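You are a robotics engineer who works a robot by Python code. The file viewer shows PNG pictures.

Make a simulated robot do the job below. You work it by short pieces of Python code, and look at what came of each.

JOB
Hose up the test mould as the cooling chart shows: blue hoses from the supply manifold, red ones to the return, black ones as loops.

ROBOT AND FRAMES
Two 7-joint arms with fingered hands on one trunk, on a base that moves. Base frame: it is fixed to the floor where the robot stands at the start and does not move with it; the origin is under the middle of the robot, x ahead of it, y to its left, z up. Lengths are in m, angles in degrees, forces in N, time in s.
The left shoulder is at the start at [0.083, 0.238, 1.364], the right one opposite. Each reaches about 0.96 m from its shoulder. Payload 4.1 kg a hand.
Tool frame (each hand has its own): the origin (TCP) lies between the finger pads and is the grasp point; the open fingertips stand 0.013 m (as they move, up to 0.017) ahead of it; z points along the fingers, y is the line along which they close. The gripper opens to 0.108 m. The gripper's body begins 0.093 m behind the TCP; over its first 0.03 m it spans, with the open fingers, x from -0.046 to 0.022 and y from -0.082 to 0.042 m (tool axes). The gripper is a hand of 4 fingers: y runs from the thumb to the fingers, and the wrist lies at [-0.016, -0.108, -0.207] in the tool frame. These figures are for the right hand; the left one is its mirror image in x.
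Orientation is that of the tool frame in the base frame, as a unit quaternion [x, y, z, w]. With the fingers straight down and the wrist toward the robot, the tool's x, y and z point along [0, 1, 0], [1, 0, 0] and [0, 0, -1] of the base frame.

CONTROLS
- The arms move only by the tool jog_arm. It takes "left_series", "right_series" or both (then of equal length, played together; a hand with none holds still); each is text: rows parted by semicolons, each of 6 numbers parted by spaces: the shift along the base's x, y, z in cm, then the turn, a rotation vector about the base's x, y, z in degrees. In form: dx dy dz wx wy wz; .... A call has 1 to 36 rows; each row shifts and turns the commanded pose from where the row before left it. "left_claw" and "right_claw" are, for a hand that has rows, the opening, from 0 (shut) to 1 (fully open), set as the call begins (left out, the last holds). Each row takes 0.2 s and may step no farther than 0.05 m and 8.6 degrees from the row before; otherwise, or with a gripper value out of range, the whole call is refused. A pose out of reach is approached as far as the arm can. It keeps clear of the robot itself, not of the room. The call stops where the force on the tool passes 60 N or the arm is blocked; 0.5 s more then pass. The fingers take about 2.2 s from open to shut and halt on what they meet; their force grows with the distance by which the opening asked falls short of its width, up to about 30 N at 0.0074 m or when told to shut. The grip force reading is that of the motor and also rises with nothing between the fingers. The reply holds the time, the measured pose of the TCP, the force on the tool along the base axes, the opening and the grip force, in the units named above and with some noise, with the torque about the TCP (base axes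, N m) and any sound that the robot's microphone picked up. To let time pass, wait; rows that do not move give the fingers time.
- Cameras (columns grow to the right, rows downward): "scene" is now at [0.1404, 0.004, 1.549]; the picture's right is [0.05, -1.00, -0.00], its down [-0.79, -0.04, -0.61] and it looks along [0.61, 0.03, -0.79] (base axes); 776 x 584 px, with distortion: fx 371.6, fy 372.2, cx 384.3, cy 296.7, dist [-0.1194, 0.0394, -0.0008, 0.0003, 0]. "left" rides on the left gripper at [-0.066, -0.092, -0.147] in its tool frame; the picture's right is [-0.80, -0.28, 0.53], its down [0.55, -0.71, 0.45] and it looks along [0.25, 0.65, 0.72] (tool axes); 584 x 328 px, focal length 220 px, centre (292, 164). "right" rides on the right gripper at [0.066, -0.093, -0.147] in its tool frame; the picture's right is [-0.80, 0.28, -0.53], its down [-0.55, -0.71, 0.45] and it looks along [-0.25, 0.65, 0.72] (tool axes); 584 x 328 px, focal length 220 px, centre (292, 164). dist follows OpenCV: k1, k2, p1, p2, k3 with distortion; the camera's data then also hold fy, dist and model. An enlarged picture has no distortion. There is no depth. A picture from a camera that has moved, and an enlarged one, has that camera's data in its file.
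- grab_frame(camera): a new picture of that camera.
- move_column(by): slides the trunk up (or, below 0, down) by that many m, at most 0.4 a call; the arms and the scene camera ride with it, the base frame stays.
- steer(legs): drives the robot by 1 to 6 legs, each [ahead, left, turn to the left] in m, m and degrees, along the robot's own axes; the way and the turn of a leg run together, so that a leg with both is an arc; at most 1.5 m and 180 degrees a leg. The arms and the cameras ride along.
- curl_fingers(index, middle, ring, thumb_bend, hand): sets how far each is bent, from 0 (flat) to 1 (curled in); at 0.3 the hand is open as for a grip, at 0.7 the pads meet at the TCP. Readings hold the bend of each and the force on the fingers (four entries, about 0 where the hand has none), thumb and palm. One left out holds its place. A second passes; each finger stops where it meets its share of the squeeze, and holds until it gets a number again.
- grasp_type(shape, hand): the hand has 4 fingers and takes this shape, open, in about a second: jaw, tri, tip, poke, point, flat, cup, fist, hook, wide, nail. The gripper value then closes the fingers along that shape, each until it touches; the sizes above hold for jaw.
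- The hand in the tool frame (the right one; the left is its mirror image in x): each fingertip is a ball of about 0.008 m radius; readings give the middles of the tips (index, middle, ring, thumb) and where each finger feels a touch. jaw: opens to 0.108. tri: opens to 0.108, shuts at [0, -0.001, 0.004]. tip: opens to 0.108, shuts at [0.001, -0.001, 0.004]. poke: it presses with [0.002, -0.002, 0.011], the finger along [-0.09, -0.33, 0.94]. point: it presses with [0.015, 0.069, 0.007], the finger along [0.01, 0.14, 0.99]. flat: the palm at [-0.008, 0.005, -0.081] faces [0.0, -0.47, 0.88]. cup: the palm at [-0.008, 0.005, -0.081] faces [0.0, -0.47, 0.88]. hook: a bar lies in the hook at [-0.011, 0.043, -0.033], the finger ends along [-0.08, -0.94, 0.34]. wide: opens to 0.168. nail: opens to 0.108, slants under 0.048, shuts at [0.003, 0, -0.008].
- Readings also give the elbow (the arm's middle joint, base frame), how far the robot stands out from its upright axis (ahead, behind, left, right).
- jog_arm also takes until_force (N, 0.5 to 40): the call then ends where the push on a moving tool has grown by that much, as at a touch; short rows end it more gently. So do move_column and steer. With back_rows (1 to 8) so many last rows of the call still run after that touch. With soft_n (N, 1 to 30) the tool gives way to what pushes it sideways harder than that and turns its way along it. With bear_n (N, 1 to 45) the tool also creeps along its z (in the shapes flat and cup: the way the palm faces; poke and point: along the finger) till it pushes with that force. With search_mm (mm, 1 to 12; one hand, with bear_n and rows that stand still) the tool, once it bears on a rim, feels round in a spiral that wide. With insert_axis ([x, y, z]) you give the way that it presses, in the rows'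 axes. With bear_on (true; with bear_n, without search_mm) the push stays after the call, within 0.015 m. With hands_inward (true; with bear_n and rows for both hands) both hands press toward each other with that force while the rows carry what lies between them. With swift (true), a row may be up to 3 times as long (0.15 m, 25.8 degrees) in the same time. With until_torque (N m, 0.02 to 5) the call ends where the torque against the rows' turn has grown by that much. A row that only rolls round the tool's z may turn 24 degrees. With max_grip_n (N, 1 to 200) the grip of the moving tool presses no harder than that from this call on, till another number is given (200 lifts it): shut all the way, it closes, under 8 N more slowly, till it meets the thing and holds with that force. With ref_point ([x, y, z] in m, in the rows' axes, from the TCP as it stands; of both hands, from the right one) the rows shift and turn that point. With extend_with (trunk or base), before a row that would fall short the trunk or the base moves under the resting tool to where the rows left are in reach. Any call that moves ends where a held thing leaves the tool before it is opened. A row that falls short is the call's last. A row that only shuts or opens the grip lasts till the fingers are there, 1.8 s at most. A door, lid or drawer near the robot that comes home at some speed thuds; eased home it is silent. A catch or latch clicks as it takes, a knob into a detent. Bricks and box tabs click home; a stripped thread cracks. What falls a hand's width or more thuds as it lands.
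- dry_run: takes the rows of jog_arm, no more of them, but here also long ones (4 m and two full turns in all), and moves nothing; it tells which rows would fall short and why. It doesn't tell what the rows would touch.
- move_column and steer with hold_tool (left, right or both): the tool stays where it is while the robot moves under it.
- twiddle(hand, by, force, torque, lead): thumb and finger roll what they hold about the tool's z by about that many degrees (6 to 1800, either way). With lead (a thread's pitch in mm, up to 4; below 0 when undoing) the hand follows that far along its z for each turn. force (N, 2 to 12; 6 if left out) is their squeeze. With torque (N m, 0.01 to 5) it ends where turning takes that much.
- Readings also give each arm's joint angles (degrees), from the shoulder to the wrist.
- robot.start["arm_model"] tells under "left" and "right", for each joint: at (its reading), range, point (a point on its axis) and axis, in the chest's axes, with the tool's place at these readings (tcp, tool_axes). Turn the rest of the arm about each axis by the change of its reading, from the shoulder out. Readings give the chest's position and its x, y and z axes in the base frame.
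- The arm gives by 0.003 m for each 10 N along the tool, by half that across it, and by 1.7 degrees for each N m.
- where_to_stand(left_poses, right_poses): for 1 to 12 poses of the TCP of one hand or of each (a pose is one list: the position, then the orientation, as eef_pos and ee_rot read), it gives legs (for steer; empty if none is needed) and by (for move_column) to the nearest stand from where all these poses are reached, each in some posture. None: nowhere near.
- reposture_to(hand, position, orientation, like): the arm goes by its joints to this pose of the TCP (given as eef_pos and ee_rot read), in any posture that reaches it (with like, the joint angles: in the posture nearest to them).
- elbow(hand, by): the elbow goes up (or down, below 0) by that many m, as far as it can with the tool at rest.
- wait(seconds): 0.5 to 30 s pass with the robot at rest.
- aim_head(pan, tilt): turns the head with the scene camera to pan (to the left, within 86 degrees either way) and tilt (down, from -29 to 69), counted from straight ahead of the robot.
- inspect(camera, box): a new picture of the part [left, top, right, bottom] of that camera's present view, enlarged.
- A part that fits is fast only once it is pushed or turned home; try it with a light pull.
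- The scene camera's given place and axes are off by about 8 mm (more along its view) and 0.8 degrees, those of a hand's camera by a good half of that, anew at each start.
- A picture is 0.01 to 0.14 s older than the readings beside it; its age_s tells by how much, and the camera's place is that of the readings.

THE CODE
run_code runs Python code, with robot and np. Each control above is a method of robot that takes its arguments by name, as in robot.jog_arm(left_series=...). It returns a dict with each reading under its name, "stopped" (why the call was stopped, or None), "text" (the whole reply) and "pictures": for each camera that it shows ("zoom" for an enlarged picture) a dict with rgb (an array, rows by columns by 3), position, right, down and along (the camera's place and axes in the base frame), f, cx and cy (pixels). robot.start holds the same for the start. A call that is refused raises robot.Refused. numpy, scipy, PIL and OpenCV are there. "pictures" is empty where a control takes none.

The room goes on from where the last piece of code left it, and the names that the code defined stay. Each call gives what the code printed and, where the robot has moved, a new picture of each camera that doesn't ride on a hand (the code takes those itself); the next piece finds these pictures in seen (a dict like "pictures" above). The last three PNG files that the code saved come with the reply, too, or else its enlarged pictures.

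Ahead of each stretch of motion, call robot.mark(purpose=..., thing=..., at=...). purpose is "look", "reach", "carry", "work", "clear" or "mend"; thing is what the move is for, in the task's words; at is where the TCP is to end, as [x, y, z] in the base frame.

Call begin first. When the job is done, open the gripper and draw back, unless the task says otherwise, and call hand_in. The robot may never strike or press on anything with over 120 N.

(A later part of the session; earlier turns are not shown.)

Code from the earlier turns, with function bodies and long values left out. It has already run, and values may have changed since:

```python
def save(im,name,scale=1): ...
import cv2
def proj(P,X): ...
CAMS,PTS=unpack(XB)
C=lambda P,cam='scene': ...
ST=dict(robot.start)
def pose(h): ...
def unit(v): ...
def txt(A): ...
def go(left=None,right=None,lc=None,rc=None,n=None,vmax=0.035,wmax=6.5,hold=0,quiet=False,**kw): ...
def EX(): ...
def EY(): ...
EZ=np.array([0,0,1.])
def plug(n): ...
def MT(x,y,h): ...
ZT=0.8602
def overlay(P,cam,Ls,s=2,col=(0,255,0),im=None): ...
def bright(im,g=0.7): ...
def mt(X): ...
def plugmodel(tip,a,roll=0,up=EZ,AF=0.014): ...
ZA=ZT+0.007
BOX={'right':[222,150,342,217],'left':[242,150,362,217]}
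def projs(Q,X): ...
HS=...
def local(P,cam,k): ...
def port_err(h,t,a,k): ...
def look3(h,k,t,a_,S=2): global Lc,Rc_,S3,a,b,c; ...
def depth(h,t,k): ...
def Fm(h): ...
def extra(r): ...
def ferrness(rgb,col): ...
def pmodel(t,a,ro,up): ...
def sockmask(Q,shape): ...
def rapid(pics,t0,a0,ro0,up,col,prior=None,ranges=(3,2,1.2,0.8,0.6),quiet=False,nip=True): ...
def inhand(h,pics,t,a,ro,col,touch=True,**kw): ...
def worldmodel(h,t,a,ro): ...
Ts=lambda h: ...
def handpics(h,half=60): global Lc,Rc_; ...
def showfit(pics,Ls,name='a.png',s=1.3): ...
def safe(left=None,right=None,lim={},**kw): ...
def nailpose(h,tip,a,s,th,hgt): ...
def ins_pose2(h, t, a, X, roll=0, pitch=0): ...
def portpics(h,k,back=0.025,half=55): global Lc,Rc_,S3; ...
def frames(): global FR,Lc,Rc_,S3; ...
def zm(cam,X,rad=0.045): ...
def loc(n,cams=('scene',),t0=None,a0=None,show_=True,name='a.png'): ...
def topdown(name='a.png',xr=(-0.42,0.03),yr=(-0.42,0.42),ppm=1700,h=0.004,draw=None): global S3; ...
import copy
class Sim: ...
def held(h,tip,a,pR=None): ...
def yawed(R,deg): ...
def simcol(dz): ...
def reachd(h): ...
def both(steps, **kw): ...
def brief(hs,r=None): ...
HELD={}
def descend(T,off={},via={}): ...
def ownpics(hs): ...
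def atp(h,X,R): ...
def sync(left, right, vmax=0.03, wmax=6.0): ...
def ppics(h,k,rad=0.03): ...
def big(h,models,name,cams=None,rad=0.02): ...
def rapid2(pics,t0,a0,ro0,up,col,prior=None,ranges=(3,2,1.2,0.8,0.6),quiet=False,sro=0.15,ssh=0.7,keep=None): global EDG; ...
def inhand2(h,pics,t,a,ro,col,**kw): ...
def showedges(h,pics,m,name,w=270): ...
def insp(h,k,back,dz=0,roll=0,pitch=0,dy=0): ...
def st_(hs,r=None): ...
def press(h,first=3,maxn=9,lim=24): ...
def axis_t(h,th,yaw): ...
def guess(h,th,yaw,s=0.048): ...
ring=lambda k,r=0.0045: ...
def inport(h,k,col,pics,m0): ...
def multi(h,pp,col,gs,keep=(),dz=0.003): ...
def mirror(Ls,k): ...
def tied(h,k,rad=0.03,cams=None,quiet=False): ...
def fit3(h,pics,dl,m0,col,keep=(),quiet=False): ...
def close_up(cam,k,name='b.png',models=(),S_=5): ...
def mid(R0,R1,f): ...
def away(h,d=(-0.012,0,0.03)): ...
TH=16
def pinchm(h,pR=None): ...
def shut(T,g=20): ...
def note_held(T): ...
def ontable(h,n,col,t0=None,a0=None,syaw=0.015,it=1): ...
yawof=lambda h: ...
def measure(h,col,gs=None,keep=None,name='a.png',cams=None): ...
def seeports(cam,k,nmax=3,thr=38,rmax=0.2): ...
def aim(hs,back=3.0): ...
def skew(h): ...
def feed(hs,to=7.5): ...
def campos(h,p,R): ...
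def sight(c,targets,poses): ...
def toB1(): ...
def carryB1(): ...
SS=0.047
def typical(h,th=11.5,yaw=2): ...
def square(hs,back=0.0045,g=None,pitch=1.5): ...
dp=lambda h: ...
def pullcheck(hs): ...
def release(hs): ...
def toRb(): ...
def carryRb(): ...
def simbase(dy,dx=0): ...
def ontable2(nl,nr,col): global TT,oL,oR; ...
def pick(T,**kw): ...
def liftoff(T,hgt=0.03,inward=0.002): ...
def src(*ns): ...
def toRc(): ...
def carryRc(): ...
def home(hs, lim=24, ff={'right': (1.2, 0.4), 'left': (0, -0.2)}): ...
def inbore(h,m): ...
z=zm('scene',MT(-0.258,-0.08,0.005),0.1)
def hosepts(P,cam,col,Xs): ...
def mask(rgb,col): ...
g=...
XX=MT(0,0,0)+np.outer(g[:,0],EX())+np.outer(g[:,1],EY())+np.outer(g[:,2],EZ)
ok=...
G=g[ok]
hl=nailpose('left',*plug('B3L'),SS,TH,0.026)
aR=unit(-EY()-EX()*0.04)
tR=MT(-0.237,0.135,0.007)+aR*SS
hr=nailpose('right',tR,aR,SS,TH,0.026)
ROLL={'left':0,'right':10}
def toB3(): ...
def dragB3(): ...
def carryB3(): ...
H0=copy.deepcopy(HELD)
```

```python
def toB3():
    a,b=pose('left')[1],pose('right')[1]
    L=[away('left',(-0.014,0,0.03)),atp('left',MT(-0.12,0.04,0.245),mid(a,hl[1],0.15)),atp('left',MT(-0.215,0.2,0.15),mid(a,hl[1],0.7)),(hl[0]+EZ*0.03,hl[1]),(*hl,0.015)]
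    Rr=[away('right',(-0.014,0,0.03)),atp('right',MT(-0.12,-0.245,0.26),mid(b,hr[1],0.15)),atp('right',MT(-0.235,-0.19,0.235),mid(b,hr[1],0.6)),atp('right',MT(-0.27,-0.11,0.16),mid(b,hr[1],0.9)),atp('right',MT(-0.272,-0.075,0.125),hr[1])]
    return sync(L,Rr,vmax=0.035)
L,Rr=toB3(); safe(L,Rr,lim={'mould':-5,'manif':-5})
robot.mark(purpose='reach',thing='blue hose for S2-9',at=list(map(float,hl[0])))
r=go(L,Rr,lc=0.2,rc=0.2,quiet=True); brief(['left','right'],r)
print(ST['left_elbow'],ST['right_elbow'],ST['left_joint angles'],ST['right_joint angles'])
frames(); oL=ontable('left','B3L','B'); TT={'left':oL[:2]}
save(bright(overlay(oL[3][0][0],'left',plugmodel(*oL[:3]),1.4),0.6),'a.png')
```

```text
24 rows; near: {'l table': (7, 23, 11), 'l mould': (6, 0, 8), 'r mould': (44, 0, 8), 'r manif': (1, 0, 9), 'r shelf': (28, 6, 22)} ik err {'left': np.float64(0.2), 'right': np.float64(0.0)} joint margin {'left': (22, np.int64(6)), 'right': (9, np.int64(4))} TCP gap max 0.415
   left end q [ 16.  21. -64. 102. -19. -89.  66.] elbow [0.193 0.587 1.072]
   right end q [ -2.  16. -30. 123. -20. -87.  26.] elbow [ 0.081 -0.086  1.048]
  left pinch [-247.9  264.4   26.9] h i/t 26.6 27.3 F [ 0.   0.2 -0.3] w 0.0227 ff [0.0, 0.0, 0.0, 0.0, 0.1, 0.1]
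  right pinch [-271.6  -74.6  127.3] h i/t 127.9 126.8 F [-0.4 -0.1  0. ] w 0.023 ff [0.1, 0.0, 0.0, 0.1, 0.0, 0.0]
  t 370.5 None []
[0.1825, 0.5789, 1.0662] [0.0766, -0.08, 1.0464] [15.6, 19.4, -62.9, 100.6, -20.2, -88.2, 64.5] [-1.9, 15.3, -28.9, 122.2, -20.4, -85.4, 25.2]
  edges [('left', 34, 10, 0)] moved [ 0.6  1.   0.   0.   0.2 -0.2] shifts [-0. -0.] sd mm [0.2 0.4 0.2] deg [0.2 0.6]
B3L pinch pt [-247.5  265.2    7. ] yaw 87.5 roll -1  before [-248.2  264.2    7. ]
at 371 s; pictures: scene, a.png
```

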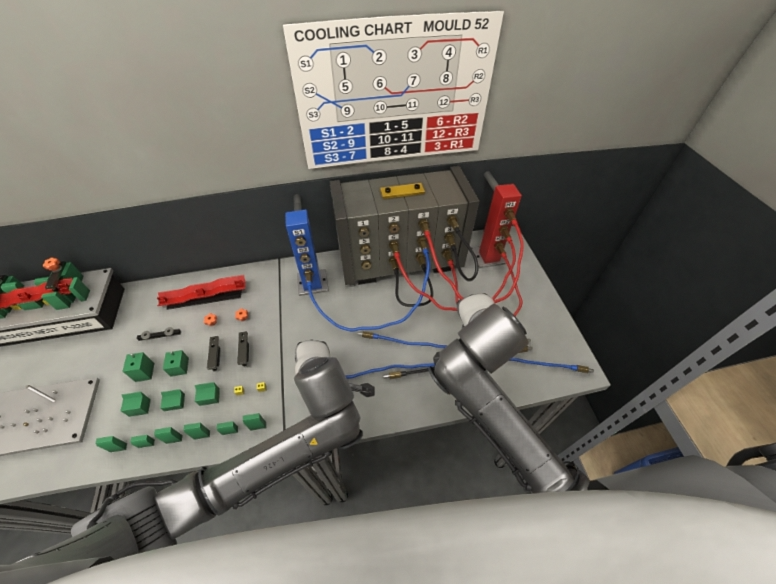

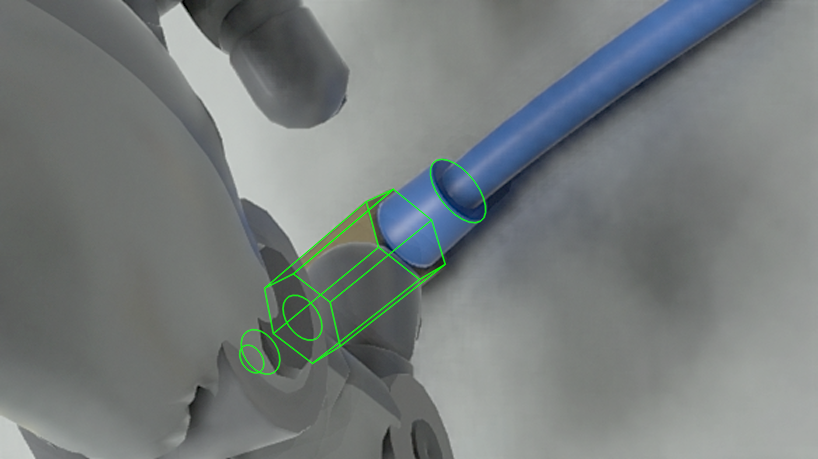

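```python
pick(TT)
robot.mark(purpose='carry',thing='blue hose, drawn clear of the black one',at=list(map(float,MT(-0.225,0.52,0.19))))
liftoff(TT,inward=0.0)
HELD['left']=typical('left',10.5,3)
L=dragB3(); safe(L,None,lim={'table':-12})
r=go(L,None,lc=0,quiet=True,vmax=0.025,max_grip_n=14); brief(['left'],r); print(skew('left'))
frames(); topdown('a.png',yr=(-0.42,0.62),ppm=1400)
```

```text
left pinch [-246.9  264.     8.6] h i/t 8.2 9.1 F [ 0.1  1.  -0.1] w 0.0227 ff [0.1, 0.0, 0.1, 0.0, 0.1, 0.0]
  t 372.4 stopped in row 6 (left hand): the force on the tool changed by as much as was asked; the commanded pose now lies on the row's line, as far along as the tool got ["stopped in row 6 (left hand): the force on the tool changed by as much as was asked; the commanded pose now lies on the row's line, as far along as the tool got"]
  left pinch [-247.   264.     8.3] h i/t 8.0 8.7 F [-0.1  1.2  4.2] w 0.0226 ff [1.5, 0.0, 0.0, 0.0, 2.8, 0.0]
  t 372.9 None []
  left pinch [-247.7  262.2    8.6] h i/t 8.5 8.8 F [1.  0.5 3. ] w 0.0077 ff [4.8, 0.1, 0.0, 0.1, 5.5, 0.0]
  t 374.0 None []
  left pinch [-249.1  261.1    9. ] h i/t 8.6 9.5 F [-1.3 -0.   2.5] w 0.0076 ff [11.3, 0.0, 0.0, 0.0, 14.3, 0.0]
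  t 374.9 None []
left s 0.0501 held [0.0452 0.0005 0.0074] [0.961 0.026 0.276] touch [[-0.0031, 0.0048, -0.0066], None, None, [-0.002, -0.0068, -0.0062]]
  left pinch [-249.7  262.1   29.7] h i/t 29.3 30.1 F [-0.3  0.4 -0.8] w 0.0051 ff [6.0, 0.0, 0.0, 0.0, 7.2, 0.1]
  t 376.1 None []
[([[-0.0021, 0.0052, -0.0062], None, None, [-0.0012, -0.0057, -0.0061]], 1.9)]
12 rows; near: {'l table': (27, 0, 11)} ik err {'left': np.float64(0.0), 'right': np.float64(0.0)} joint margin {'left': (13, np.int64(4)), 'right': (22, np.int64(4))} TCP gap max 0.607
   left end q [  5.  52. -32. 130.   7. -81.  44.] elbow [0.118 0.779 1.176]
  left pinch [-223.7  521.6  184.5] h i/t 183.7 185.4 F [ 0.5 -0.3 -0.2] w 0.0039 ff [5.8, 0.0, 0.0, 0.0, 5.7, 0.0]
  t 380.6 None []
2.1999999999999997
at 381 s; pictures: scene, a.png
```

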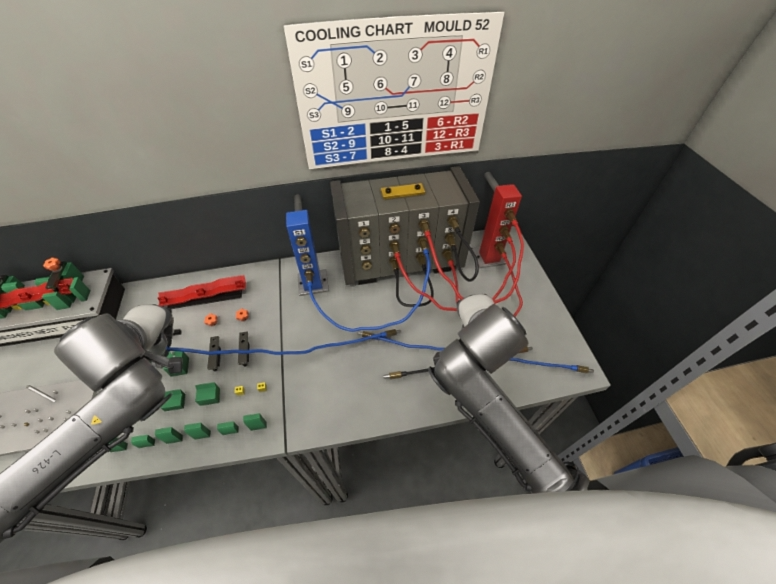

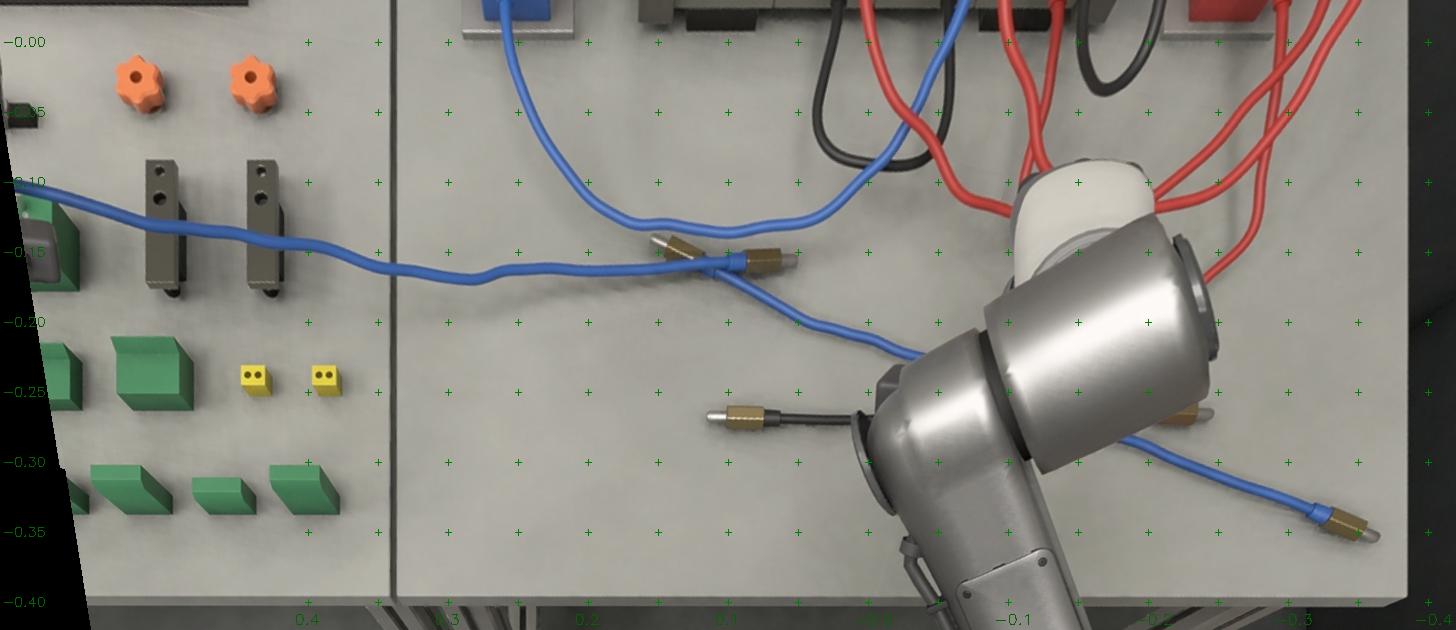

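```python
X=MT(-0.16,0.09,0.01)
z1=zm('scene',X,0.07); z2=zm('right',X,0.07)
p,R=pose('left'); z3=zm('left',p+R.apply(HELD['left'][0]-HELD['left'][1]*0.04),0.04)
save(bright(np.hstack([cv2.resize(z1['rgb'],(776,584)),cv2.resize(z2['rgb'],(1040,584))]),0.6),'a.png')
save(bright(np.hstack([cv2.resize(FR['left']['rgb'],(876,492)),cv2.resize(z3['rgb'],(876,492))]),0.6),'b.png')
H0=copy.deepcopy(HELD); HELD['right']=typical('right',10.5,3)
for (x,y,h_) in [(-0.32,0.655,0.19),(-0.34,0.66,0.16)]:
    print('---',x,y,h_)
    with Sim() as s:
        Rl=pose('left')[1]
        s.go([atp('left',MT(-0.29,0.56,0.18),yawed(Rl,10)),atp('left',MT(x,y,h_),yawed(Rl,15))],None)
        aR=unit(-EY()+EX()*0.26); tR=MT(-0.205,0.245,0.007)+aR*SS; hr=nailpose('right',tR,aR,SS,TH,0.026)
        s.go(None,[atp('right',MT(-0.26,0.1,0.11),hr[1]),(hr[0]+EZ*0.03,hr[1]),hr,nailpose('right',tR,aR,SS,TH,0.004)])
HELD.update(H0)
```

```text
--- -0.32 0.655 0.19
7 rows; near: {} ik err {'left': np.float64(0.0), 'right': np.float64(0.0)} joint margin {'left': (7, np.int64(4)), 'right': (22, np.int64(4))} TCP gap max 0.74
   left end q [-21.  62. -13. 135.   7. -74.  53.] elbow [-0.016  0.819  1.242]
14 rows; near: {'r table': (-9, 13, 11)} ik err {'left': np.float64(0.0), 'right': np.float64(0.0)} joint margin {'left': (9, np.int64(4)), 'right': (15, np.int64(2))} TCP gap max 0.724
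   right end q [ 15.  -8. -51.  73. -32. -67.  43.] elbow [0.172 0.09  1.061]
--- -0.34 0.66 0.16
8 rows; near: {} ik err {'left': np.float64(0.0), 'right': np.float64(0.0)} joint margin {'left': (7, np.int64(4)), 'right': (22, np.int64(4))} TCP gap max 0.744
   left end q [-25.  60. -15. 133.   2. -69.  54.] elbow [-0.04   0.811  1.239]
14 rows; near: {'r table': (-9, 13, 11)} ik err {'left': np.float64(0.0), 'right': np.float64(0.0)} joint margin {'left': (11, np.int64(4)), 'right': (15, np.int64(2))} TCP gap max 0.728
   right end q [ 15.  -8. -51.  73. -32. -67.  43.] elbow [0.172 0.09  1.061]
at 381 s; pictures: a.png, b.png
```

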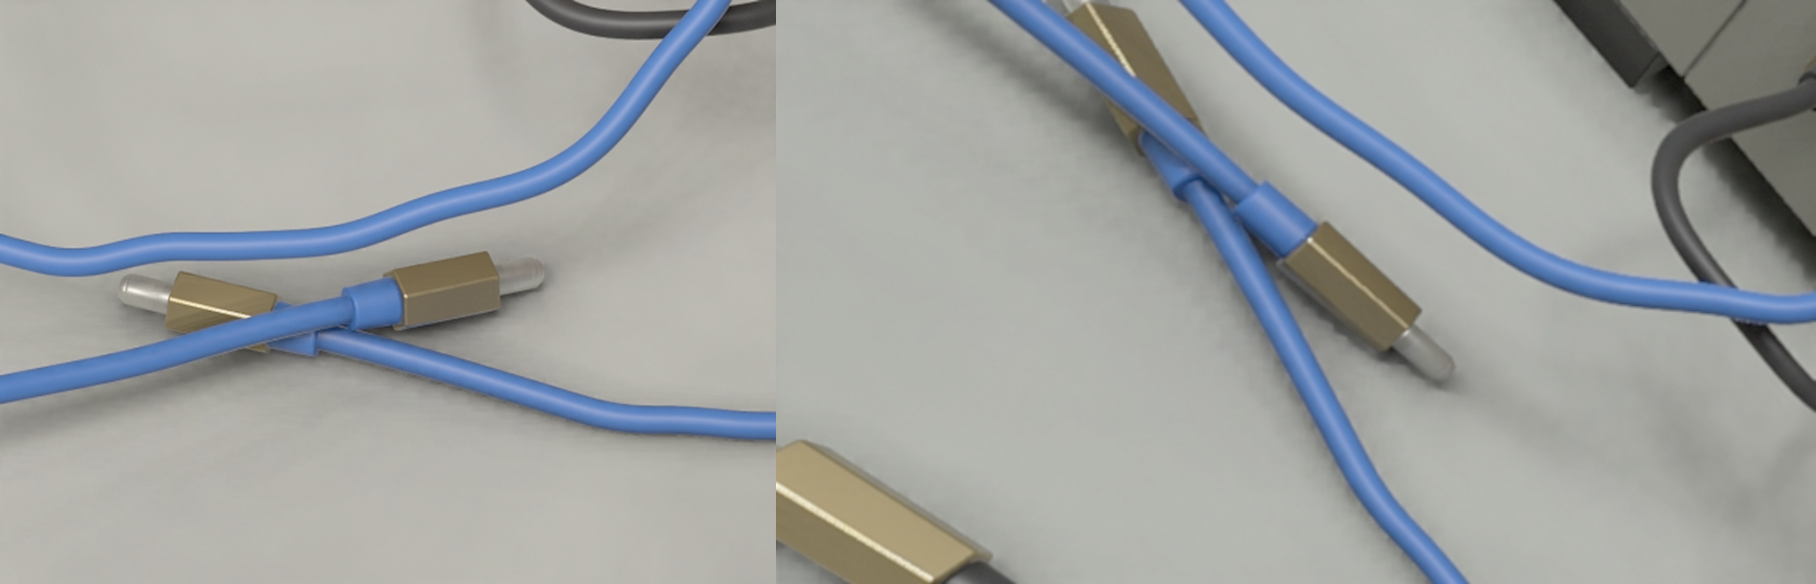

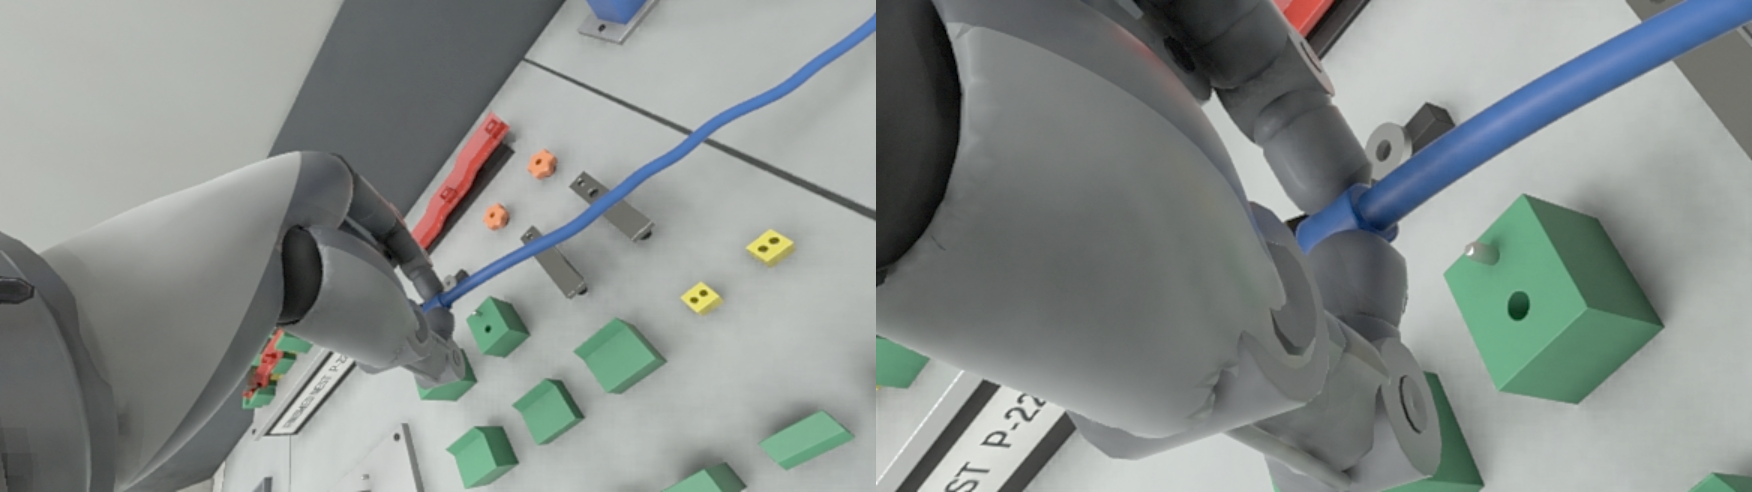

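```python
Rl=pose('left')[1]; Rr_=pose('right')[1]
L=[atp('left',MT(-0.295,0.545,0.19),yawed(Rl,10)),atp('left',MT(-0.328,0.60,0.185),yawed(Rl,16)),atp('left',MT(-0.33,0.665,0.165),yawed(Rl,17))]
Rr=[atp('right',MT(-0.27,-0.03,0.12),yawed(Rr_,3)),atp('right',MT(-0.262,0.03,0.11),yawed(Rr_,6)),atp('right',MT(-0.255,0.09,0.10),yawed(Rr_,9))]
L,Rr=sync(L,Rr,vmax=0.02); safe(L,Rr,vmax=0.02)
robot.mark(purpose='carry',thing='blue hose, drawn out from under the fitted loop',at=list(map(float,L[-1][0])))
r=go(L,Rr,lc=0,quiet=True,vmax=0.02); brief(['left','right'],r); print(skew('left'),ST['left_joint angles'],ST['right_joint angles'])
frames(); topdown('a.png',yr=(-0.42,0.62),ppm=1400)
save(bright(FR['right']['rgb'],0.7),'b.png',2)
```

```text
13 rows; near: {} ik err {'left': np.float64(0.1), 'right': np.float64(0.2)} joint margin {'left': (4, np.int64(4)), 'right': (22, np.int64(4))} TCP gap max 0.604
   left end q [-23.  60. -14. 133.   3. -71.  54.] elbow [-0.03   0.811  1.233]
   right end q [  3.   4. -43. 109. -30. -84.  29.] elbow [0.108 0.005 1.04 ]
  left pinch [-332.6  663.3  165.2] h i/t 165.0 165.5 F [ 0.1  0.9 -0.3] w 0.0038 ff [5.7, 0.1, 0.1, 0.0, 5.7, 0.0]
  right pinch [-255.4   90.5  101.5] h i/t 102.2 100.9 F [ 1.4 -0.3  0.1] w 0.023 ff [0.0, 0.0, 0.0, 0.0, 0.0, 0.1]
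  t 383.6 None []
0.9000000000000002 [-22.6, 60.4, -14.9, 132.7, 2.7, -71.4, 54.7] [9.8, 12.7, -51.6, 110.6, -23.6, -88.3, 40.3]
at 384 s; pictures: scene, a.png, b.png
```

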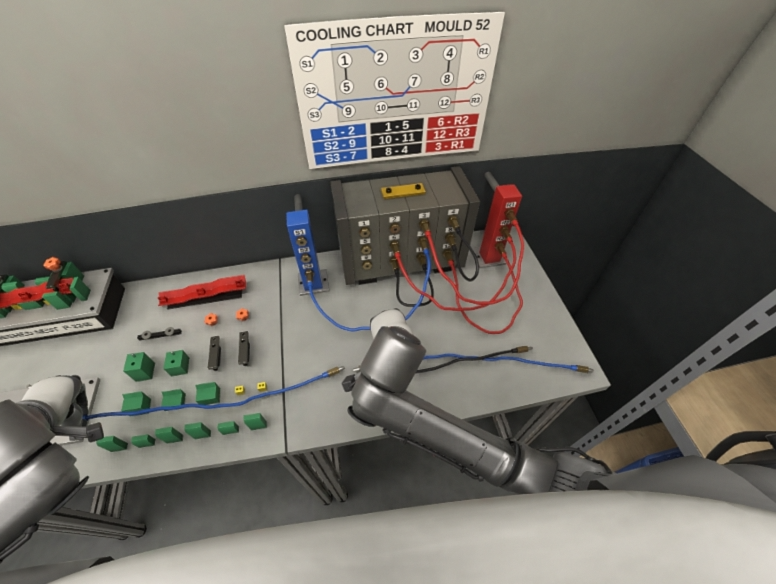

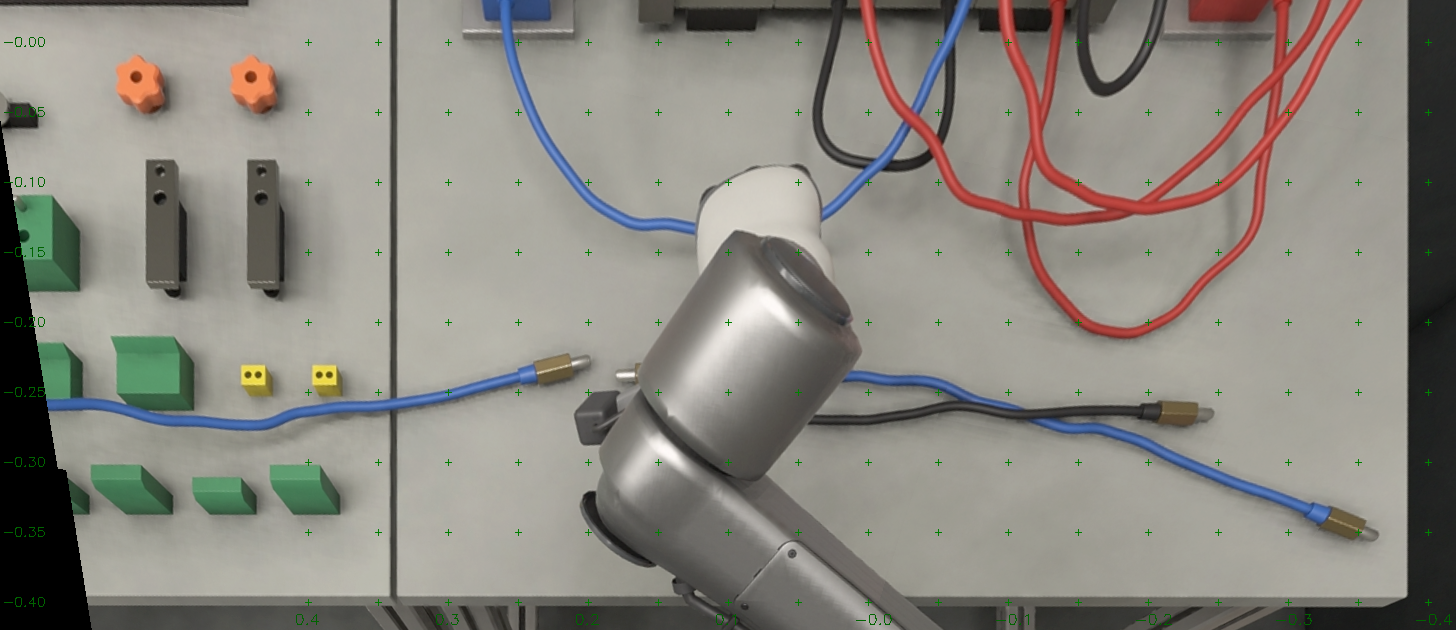

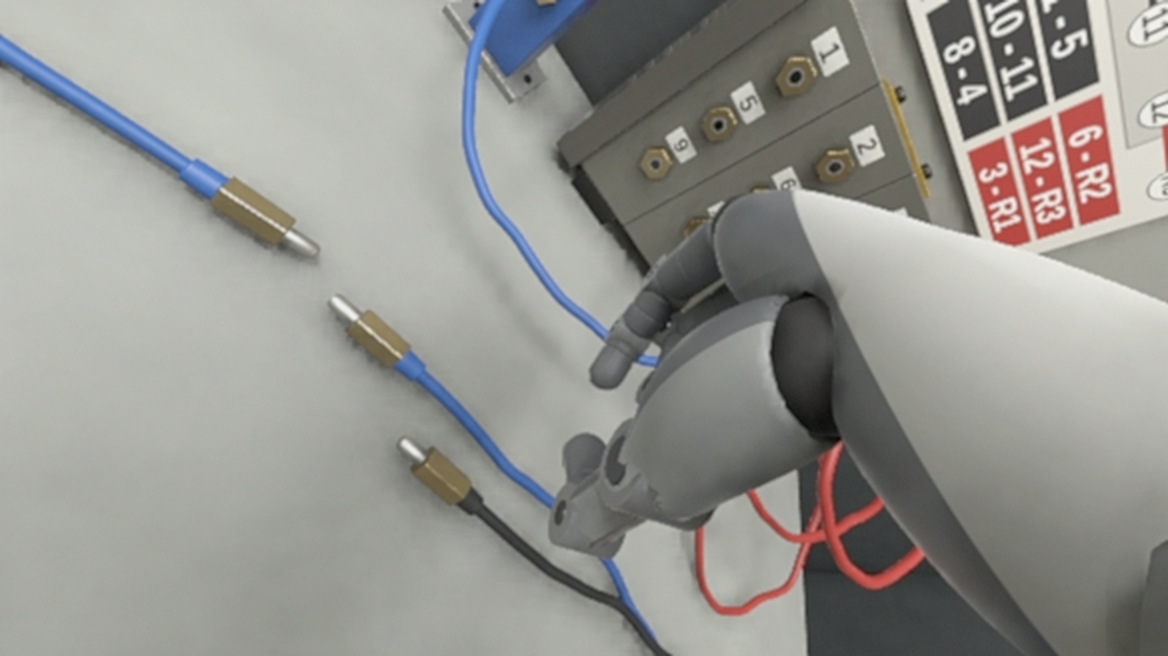

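```python
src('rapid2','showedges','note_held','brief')
a0=unit(EX()*0.21-EY()*0.98-EZ*0.1); t0=MT(-0.229,0.199,0.005)
pics=[(zm('scene',t0-a0*0.027,0.04),'scene'),(zm('right',t0-a0*0.027,0.04),'right')]
t,a,ro=t0,a0,0
for i in range(3): t,a,ro=rapid2(pics,t,a,ro,EZ,'B',ssh=0.4,sro=0.3)
print('tip',(mt(t)*1000).round(1),'ferrule',(mt(t-a*SS)*1000).round(1),'pitch',np.degrees(np.arcsin(a[2])),'yaw',np.degrees(np.arctan2(a@EY(),a@EX())),'roll',np.degrees(ro))
showfit(pics,plugmodel(t,a,ro),'a.png')
```

```text
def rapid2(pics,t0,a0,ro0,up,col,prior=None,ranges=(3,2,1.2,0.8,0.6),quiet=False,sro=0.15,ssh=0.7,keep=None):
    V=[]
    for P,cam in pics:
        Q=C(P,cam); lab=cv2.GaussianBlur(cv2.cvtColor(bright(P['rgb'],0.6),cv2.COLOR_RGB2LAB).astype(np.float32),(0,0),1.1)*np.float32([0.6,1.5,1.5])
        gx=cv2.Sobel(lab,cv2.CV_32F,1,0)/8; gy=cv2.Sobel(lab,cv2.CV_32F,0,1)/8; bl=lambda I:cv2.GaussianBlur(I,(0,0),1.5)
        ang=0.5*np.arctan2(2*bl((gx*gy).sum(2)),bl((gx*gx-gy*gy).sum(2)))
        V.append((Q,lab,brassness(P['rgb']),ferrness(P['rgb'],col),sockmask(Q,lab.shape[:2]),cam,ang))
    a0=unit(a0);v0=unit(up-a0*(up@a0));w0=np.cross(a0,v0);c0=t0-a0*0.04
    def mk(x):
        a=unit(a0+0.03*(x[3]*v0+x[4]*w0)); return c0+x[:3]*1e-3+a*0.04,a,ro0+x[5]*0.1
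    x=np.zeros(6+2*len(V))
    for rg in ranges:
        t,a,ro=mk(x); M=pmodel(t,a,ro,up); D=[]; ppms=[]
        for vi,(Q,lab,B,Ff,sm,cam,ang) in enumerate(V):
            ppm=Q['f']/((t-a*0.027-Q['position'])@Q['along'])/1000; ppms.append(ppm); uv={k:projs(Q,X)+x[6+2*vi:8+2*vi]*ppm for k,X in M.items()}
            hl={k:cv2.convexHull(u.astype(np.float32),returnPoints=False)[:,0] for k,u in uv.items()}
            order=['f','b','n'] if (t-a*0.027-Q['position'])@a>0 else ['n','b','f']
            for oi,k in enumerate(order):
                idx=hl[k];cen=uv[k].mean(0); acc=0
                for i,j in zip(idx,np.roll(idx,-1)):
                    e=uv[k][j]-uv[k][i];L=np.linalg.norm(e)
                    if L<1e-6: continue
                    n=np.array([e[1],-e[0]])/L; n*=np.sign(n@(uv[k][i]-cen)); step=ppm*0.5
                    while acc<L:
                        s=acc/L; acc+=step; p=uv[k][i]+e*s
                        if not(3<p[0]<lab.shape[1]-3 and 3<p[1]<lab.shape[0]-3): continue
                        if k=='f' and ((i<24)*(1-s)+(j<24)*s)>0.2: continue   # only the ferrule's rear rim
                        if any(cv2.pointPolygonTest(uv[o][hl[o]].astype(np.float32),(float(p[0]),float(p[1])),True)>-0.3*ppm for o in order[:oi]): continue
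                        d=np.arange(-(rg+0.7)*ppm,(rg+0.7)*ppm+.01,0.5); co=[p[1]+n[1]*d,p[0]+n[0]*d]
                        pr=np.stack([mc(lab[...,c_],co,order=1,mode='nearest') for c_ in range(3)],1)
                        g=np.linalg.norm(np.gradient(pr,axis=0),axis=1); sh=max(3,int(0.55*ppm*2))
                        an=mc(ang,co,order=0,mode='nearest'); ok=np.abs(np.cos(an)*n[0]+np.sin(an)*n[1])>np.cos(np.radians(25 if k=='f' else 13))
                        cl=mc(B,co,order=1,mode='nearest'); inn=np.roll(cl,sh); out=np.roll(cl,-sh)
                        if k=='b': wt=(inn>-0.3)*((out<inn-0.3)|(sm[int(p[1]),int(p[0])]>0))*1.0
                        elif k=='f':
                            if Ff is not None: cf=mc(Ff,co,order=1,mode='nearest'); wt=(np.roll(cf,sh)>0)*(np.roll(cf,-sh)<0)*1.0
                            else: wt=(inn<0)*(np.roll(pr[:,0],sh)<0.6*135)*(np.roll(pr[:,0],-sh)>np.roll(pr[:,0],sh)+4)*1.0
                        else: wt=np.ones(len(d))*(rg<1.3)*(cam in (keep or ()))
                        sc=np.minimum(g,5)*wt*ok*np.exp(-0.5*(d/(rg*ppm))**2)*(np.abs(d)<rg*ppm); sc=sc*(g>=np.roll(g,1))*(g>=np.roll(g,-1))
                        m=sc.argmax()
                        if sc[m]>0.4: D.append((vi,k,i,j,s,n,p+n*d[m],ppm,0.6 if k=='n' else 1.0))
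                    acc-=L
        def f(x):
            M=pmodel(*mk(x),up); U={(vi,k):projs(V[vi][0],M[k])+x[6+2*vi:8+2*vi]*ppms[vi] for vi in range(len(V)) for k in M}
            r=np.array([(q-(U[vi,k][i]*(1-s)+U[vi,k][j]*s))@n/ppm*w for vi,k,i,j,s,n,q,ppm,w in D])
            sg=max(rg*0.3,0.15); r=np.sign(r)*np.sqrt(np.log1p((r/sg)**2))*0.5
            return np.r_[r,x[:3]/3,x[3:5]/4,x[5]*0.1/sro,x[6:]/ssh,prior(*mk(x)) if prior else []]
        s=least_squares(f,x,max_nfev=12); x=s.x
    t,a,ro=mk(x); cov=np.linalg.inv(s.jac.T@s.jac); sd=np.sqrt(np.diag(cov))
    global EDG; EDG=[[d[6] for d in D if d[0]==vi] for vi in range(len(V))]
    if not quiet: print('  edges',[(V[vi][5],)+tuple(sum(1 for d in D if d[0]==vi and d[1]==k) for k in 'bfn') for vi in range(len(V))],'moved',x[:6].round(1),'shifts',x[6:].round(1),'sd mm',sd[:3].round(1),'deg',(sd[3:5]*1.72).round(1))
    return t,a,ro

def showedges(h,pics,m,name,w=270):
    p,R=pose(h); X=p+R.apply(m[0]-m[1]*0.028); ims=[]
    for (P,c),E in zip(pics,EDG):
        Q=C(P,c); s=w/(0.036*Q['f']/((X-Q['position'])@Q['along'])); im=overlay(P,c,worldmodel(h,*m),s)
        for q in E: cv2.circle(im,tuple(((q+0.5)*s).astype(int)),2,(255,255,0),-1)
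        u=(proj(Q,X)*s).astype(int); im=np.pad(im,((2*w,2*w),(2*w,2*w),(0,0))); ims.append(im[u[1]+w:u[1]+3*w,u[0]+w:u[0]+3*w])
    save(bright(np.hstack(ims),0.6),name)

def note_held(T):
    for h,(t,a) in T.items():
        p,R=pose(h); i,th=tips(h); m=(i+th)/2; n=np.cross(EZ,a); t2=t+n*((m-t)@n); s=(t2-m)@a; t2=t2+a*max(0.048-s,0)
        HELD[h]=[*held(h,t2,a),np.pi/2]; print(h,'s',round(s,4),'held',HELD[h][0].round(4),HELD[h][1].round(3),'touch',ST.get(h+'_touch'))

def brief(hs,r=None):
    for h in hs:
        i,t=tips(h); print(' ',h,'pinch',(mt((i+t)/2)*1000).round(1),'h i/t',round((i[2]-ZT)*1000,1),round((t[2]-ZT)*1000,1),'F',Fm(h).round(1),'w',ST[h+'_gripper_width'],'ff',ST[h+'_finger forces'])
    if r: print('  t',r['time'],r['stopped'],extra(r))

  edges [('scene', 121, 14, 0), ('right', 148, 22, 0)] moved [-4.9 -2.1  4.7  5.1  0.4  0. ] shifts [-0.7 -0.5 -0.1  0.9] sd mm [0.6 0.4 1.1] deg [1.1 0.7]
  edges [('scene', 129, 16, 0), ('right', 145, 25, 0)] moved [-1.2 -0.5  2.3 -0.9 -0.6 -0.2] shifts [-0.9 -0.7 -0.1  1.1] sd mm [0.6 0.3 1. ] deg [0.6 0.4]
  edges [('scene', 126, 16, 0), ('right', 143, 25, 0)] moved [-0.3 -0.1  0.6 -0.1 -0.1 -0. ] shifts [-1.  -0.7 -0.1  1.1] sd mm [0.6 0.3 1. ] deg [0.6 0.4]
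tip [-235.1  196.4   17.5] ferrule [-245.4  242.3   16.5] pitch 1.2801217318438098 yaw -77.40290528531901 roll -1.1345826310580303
at 384 s; pictures: a.png
```

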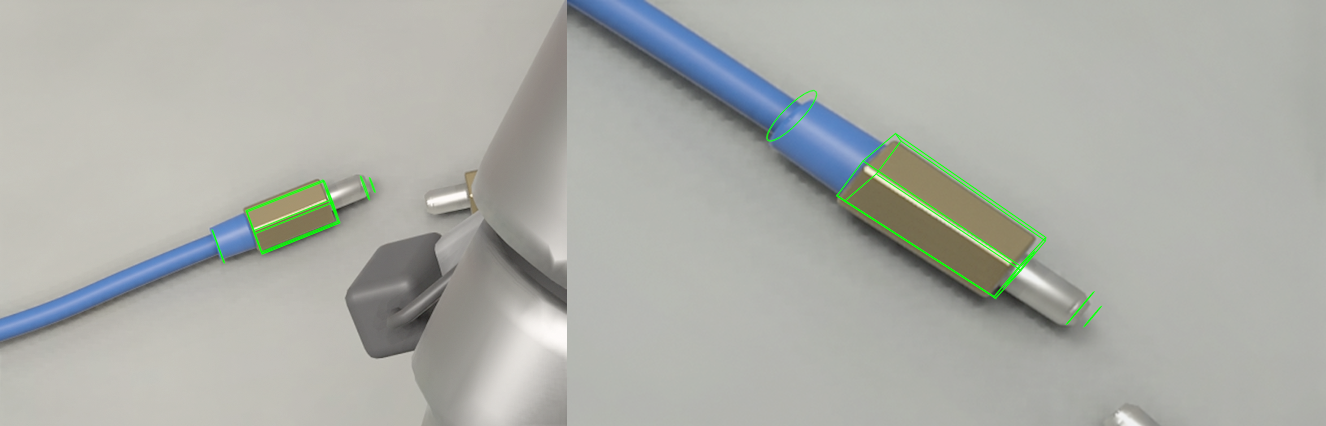

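```python
Q=C(FR['left'],'left'); print('left cam sees at',proj(Q,t0-a0*0.027), mt(Q['position']).round(3), mt(C(FR['right'],'right')['position']).round(3), mt(C(FR['scene'],'scene')['position']).round(3))
def rest(t_,a_,r_):
    lo=min((t_-a_*0.003)[2]-0.004,(t_-a_*0.014)[2]-0.007,(t_-a_*0.04)[2]-0.007); return [(lo-ZT)/0.0002]
for p0 in (0,-0.15):
    a=unit(EX()*0.21-EY()*0.98+EZ*p0); t=MT(-0.229,0.198,0.007+p0*0.014); ro=0
    for i in range(3): t,a,ro=rapid2(pics,t,a,ro,EZ,'B',ssh=1.0,sro=0.3,prior=rest,keep=('scene','right'),quiet=i<2)
    print('tip',(mt(t)*1000).round(1),'ferrule',(mt(t-a*SS)*1000).round(1),'pitch',np.degrees(np.arcsin(a[2])),'yaw',np.degrees(np.arctan2(a@EY(),a@EX())),'roll',np.degrees(ro))
showfit(pics,plugmodel(t,a,ro),'a.png')
save(bright(FR['left']['rgb'],0.7),'b.png',2)
```

```text
left cam sees at [1418.3218 -474.4496] [-0.408  0.549  0.277] [-0.357  0.179  0.205] [-0.631  0.177  0.765]
  edges [('scene', 123, 14, 48), ('right', 157, 21, 67)] moved [ 0. -0. -0.  0.  0.  0.] shifts [ 0.3 -0.2 -1.   0.3] sd mm [0.6 0.6 0.2] deg [0.6 0.4]
tip [-229.1  198.7    7.4] ferrule [-239.7  244.4    6.9] pitch 0.5837893248057597 yaw -76.93784039041078 roll 8.114028980396705
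  edges [('scene', 122, 12, 48), ('right', 157, 22, 68)] moved [ 0. -0. -0.  0.  0.  0.] shifts [ 0.3 -0.2 -0.9  0.3] sd mm [0.6 0.6 0.2] deg [0.6 0.4]
tip [-229.1  198.7    7.3] ferrule [-239.8  244.5    6.9] pitch 0.5035307467328194 yaw -76.89667282797102 roll 8.079112393491357
at 384 s; pictures: a.png, b.png
```

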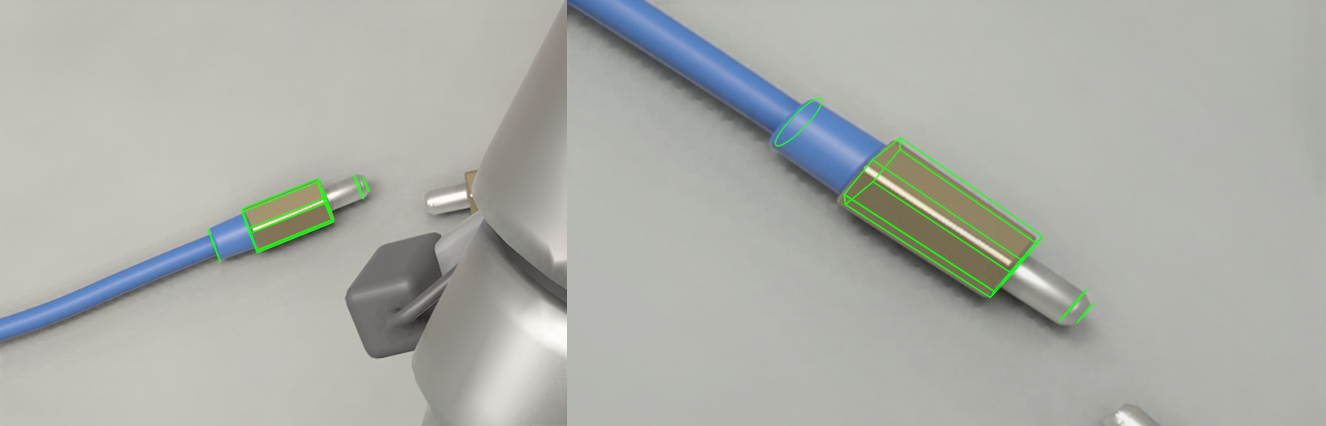

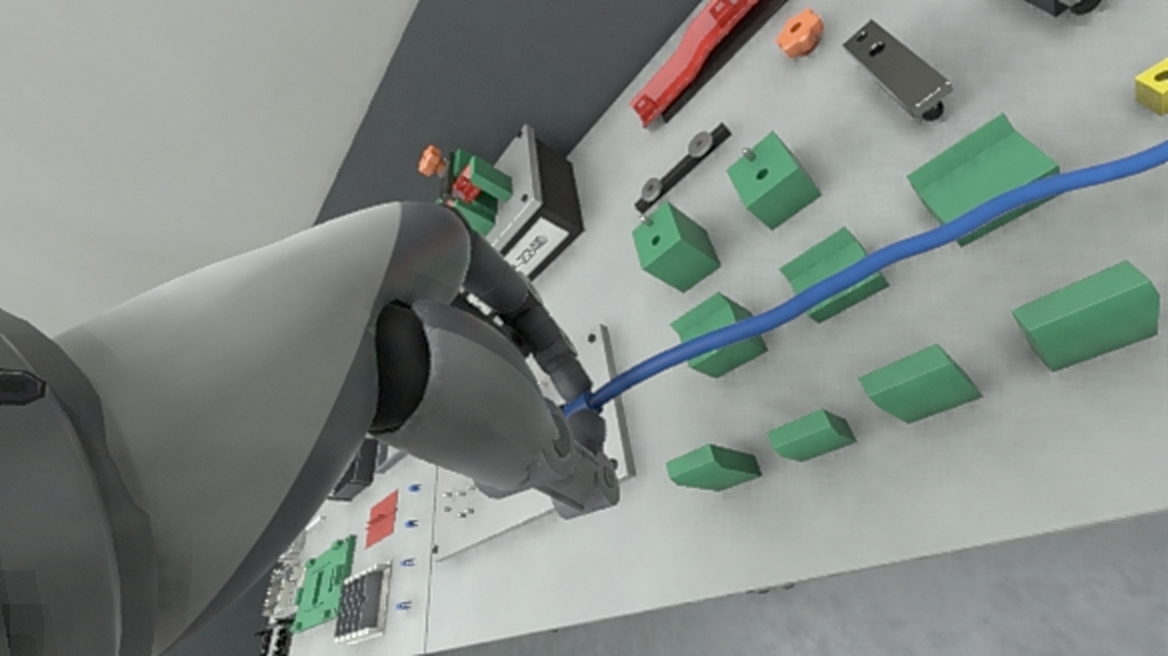

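```python
a=unit(a*[1,1,0]); t=np.array([t[0],t[1],ZA]); PTS['B3R.t']=t; PTS['B3R.f']=t-a*0.052
hr=nailpose('right',t,a,SS,TH,0.026)
Rr=[atp('right',MT(-0.245,0.19,0.085),hr[1]),(hr[0]+EZ*0.025,hr[1]),(*hr,0.015)]
safe(None,Rr)
robot.mark(purpose='reach',thing='free plug of the blue hose',at=list(map(float,hr[0])))
r=go(None,Rr,rc=0.2,quiet=True); brief(['right','left'],r); print(ST['right_joint angles'],ST['right_elbow'],ST['robot x, y, heading'])
frames(); oR=ontable('right','B3R','B',syaw=0.03,it=2); TT={'right':oR[:2]}
save(bright(overlay(oR[3][0][0],'right',plugmodel(*oR[:3]),1.4),0.6),'a.png')
```

```text
9 rows; near: {'r table': (7, 8, 11)} ik err {'left': np.float64(0.0), 'right': np.float64(0.2)} joint margin {'left': (11, np.int64(4)), 'right': (21, np.int64(2))} TCP gap max 0.575
   right end q [ 17.  -2. -61.  83. -27. -78.  50.] elbow [0.182 0.054 1.058]
  right pinch [-240.   242.9   27.2] h i/t 27.7 26.8 F [-0.2  0.4 -1.1] w 0.023 ff [0.1, 0.0, 0.0, 0.1, 0.0, 0.0]
  left pinch [-332.6  663.3  165.3] h i/t 165.0 165.5 F [ 1.2 -0.3  0.3] w 0.0038 ff [5.7, 0.0, 0.0, 0.0, 5.6, 0.0]
  t 386.1 None []
[18.5, 0.1, -63.6, 84.0, -24.8, -79.3, 52.5] [0.1946, 0.0436, 1.0583] [-0.0068, 0.2488, -0.3]
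  edges [('right', 36, 23, 0)] moved [ 0.7 -1.6  0.   0.  -0.3  0.5] shifts [0. 0.] sd mm [0.2 0.2 0.2] deg [0.2 0.5]
  edges [('right', 38, 22, 0)] moved [ 0.   0.  -0.  -0.  -0.1  0.4] shifts [ 0. -0.] sd mm [0.2 0.2 0.2] deg [0.2 0.6]
B3R pinch pt [-239.   241.9    7. ] yaw -76.2 roll 2  before [-239.5  243.5    7. ]
at 386 s; pictures: scene, a.png
```

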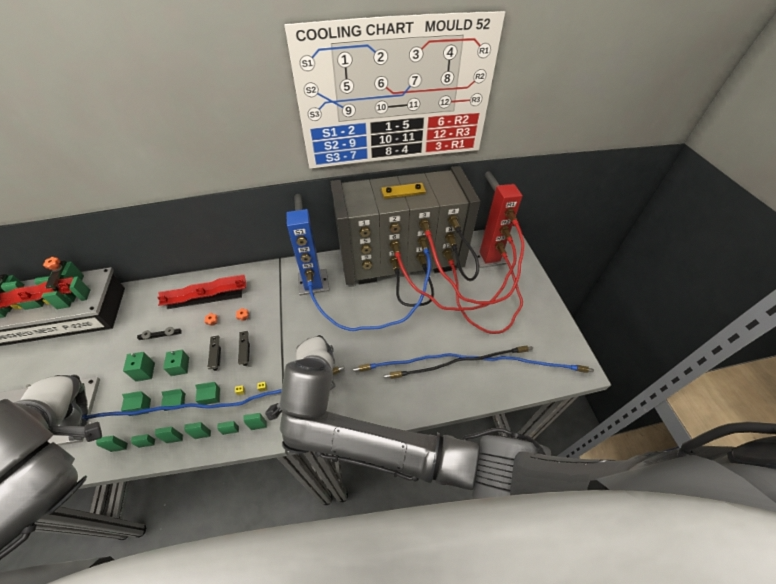

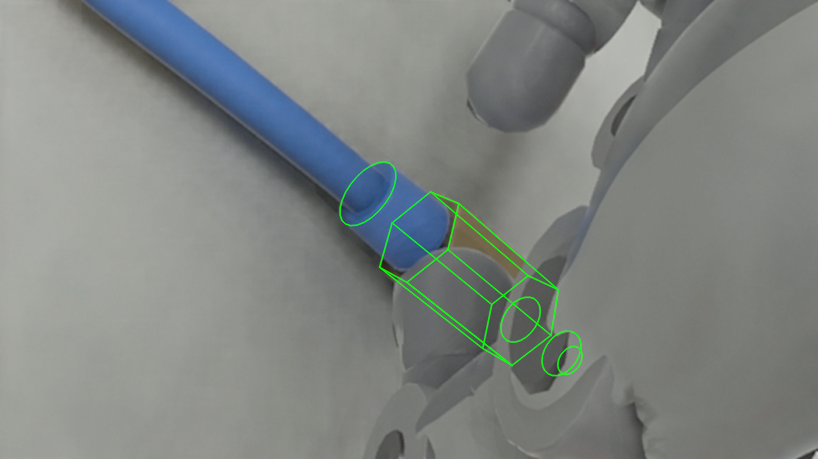

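```python
pick(TT)
robot.mark(purpose='carry',thing='blue hose to S2 and port 9',at=list(map(float,PTS['9']-EX()*0.055)))
liftoff(TT)
HELD['right']=typical('right',10.5,3); HELD['left']=typical('left',8,3)
KK={'left':'S2','right':'9'}; ROLL={'left':0,'right':10}
def carryB3():
    Rl=pose('left')[1]; Rr_=pose('right')[1]
    L=[atp('left',MT(-0.32,0.645,0.185),yawed(Rl,-3)),atp('left',MT(-0.255,0.565,0.21),yawed(Rl,-18)),atp('left',MT(-0.19,0.44,0.21),yawed(Rl,-48)),atp('left',MT(-0.135,0.32,0.19),yawed(Rl,-82)),insp('left','S2',0.035,0.02),(*insp('left','S2',0.014,0.002),0.018),(*insp('left','S2',0.010),0.005)]
    Rr=[atp('right',MT(-0.24,0.225,0.09),Rr_),atp('right',MT(-0.235,0.155,0.15),Rr_),atp('right',MT(-0.21,0.118,0.155),yawed(Rr_,18)),atp('right',MT(-0.16,0.118,0.14),yawed(Rr_,52)),insp('right','9',0.04,0.018,roll=ROLL['right'],dy=0.006),(*insp('right','9',0.014,0.001,roll=ROLL['right']),0.018),(*insp('right','9',0.010,roll=ROLL['right']),0.005)]
    return sync(L,Rr)
L,Rr=carryB3(); safe(L,Rr,lim={'table':-12})
p,R=Rr[-1][:2]; P_=p+R.apply(HS[:,:3]); print(np.c_[np.array([mt(x) for x in P_])*1000,HS[:,3]*1000].round(0)[[0,1,2,6,9,11,12,13,14,15,16,17,18,21]])
```

```text
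right pinch [-238.4  242.2   10.4] h i/t 10.6 10.2 F [-0.9 -0.8  2.5] w 0.0225 ff [0.0, 0.0, 0.0, 0.1, 1.7, 0.0]
  t 387.9 stopped in row 6 (right hand): the force on the tool changed by as much as was asked; the commanded pose now lies on the row's line, as far along as the tool got ["stopped in row 6 (right hand): the force on the tool changed by as much as was asked; the commanded pose now lies on the row's line, as far along as the tool got"]
  right pinch [-238.7  242.7   10.1] h i/t 10.6 9.6 F [ 0.1 -0.8  3.3] w 0.0225 ff [0.0, 0.0, 0.1, 0.0, 2.3, 0.0]
  t 388.5 None []
  right pinch [-238.7  244.1    8.6] h i/t 8.4 8.9 F [-0.2  0.2  2.1] w 0.0085 ff [6.4, 0.0, 0.0, 0.0, 6.9, 0.0]
  t 390.0 None []
  right pinch [-239.4  244.5    9.4] h i/t 9.8 9.0 F [ 0.1 -0.3  2.3] w 0.0084 ff [13.3, 0.1, 0.0, 0.0, 15.2, 0.0]
  t 390.9 None []
right s 0.0486 held [-0.0431  0.0004  0.0067] [-0.961  0.024  0.277] touch [[0.0008, 0.0074, -0.0069], None, None, [-0.0003, -0.0062, -0.0025]]
  right pinch [-240.1  244.5   28.9] h i/t 29.0 28.8 F [ 0.7 -0.  -0.5] w 0.0049 ff [8.4, 0.0, 0.1, 0.0, 7.8, 0.0]
  t 392.1 None []
[([[0.0019, 0.0063, -0.0059], None, None, [-0.0006, -0.0051, -0.0032]], 1.3)]
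28 rows; near: {'l manif': (13, 27, 10), 'r table': (24, 0, 11), 'r mould': (22, 27, 10), 'arms': (22, 23, [2, 7])} ik err {'left': np.float64(0.1), 'right': np.float64(0.1)} joint margin {'left': (7, np.int64(4)), 'right': (20, np.int64(6))} TCP gap max 0.456
   left end q [ 53.  37. -60.  83.  81. -51. -42.] elbow [0.384 0.646 1.259]
   right end q [ 52.  25. -60.  73.  69. -57. -46.] elbow [ 0.39  -0.076  1.223]
[[ -54.  115.   71.    8.]
 [ -59.  131.   83.   10.]
 [ -64.  152.  102.   11.]
 [ -48.  121.  103.   10.]
 [ -32.  116.  114.   10.]
 [ -54.   92.   75.    9.]
 [ -58.   77.   94.   12.]
 [ -63.   67.  122.   15.]
 [ -72.   78.  155.   22.]
 [ -77.   88.  178.   22.]
 [ -62.  124.  184.   38.]
 [ -66.   88.  211.   37.]
 [ -72.   60.  251.   48.]
 [-155.   33.  234.   26.]]
at 392 s; pictures: scene
```

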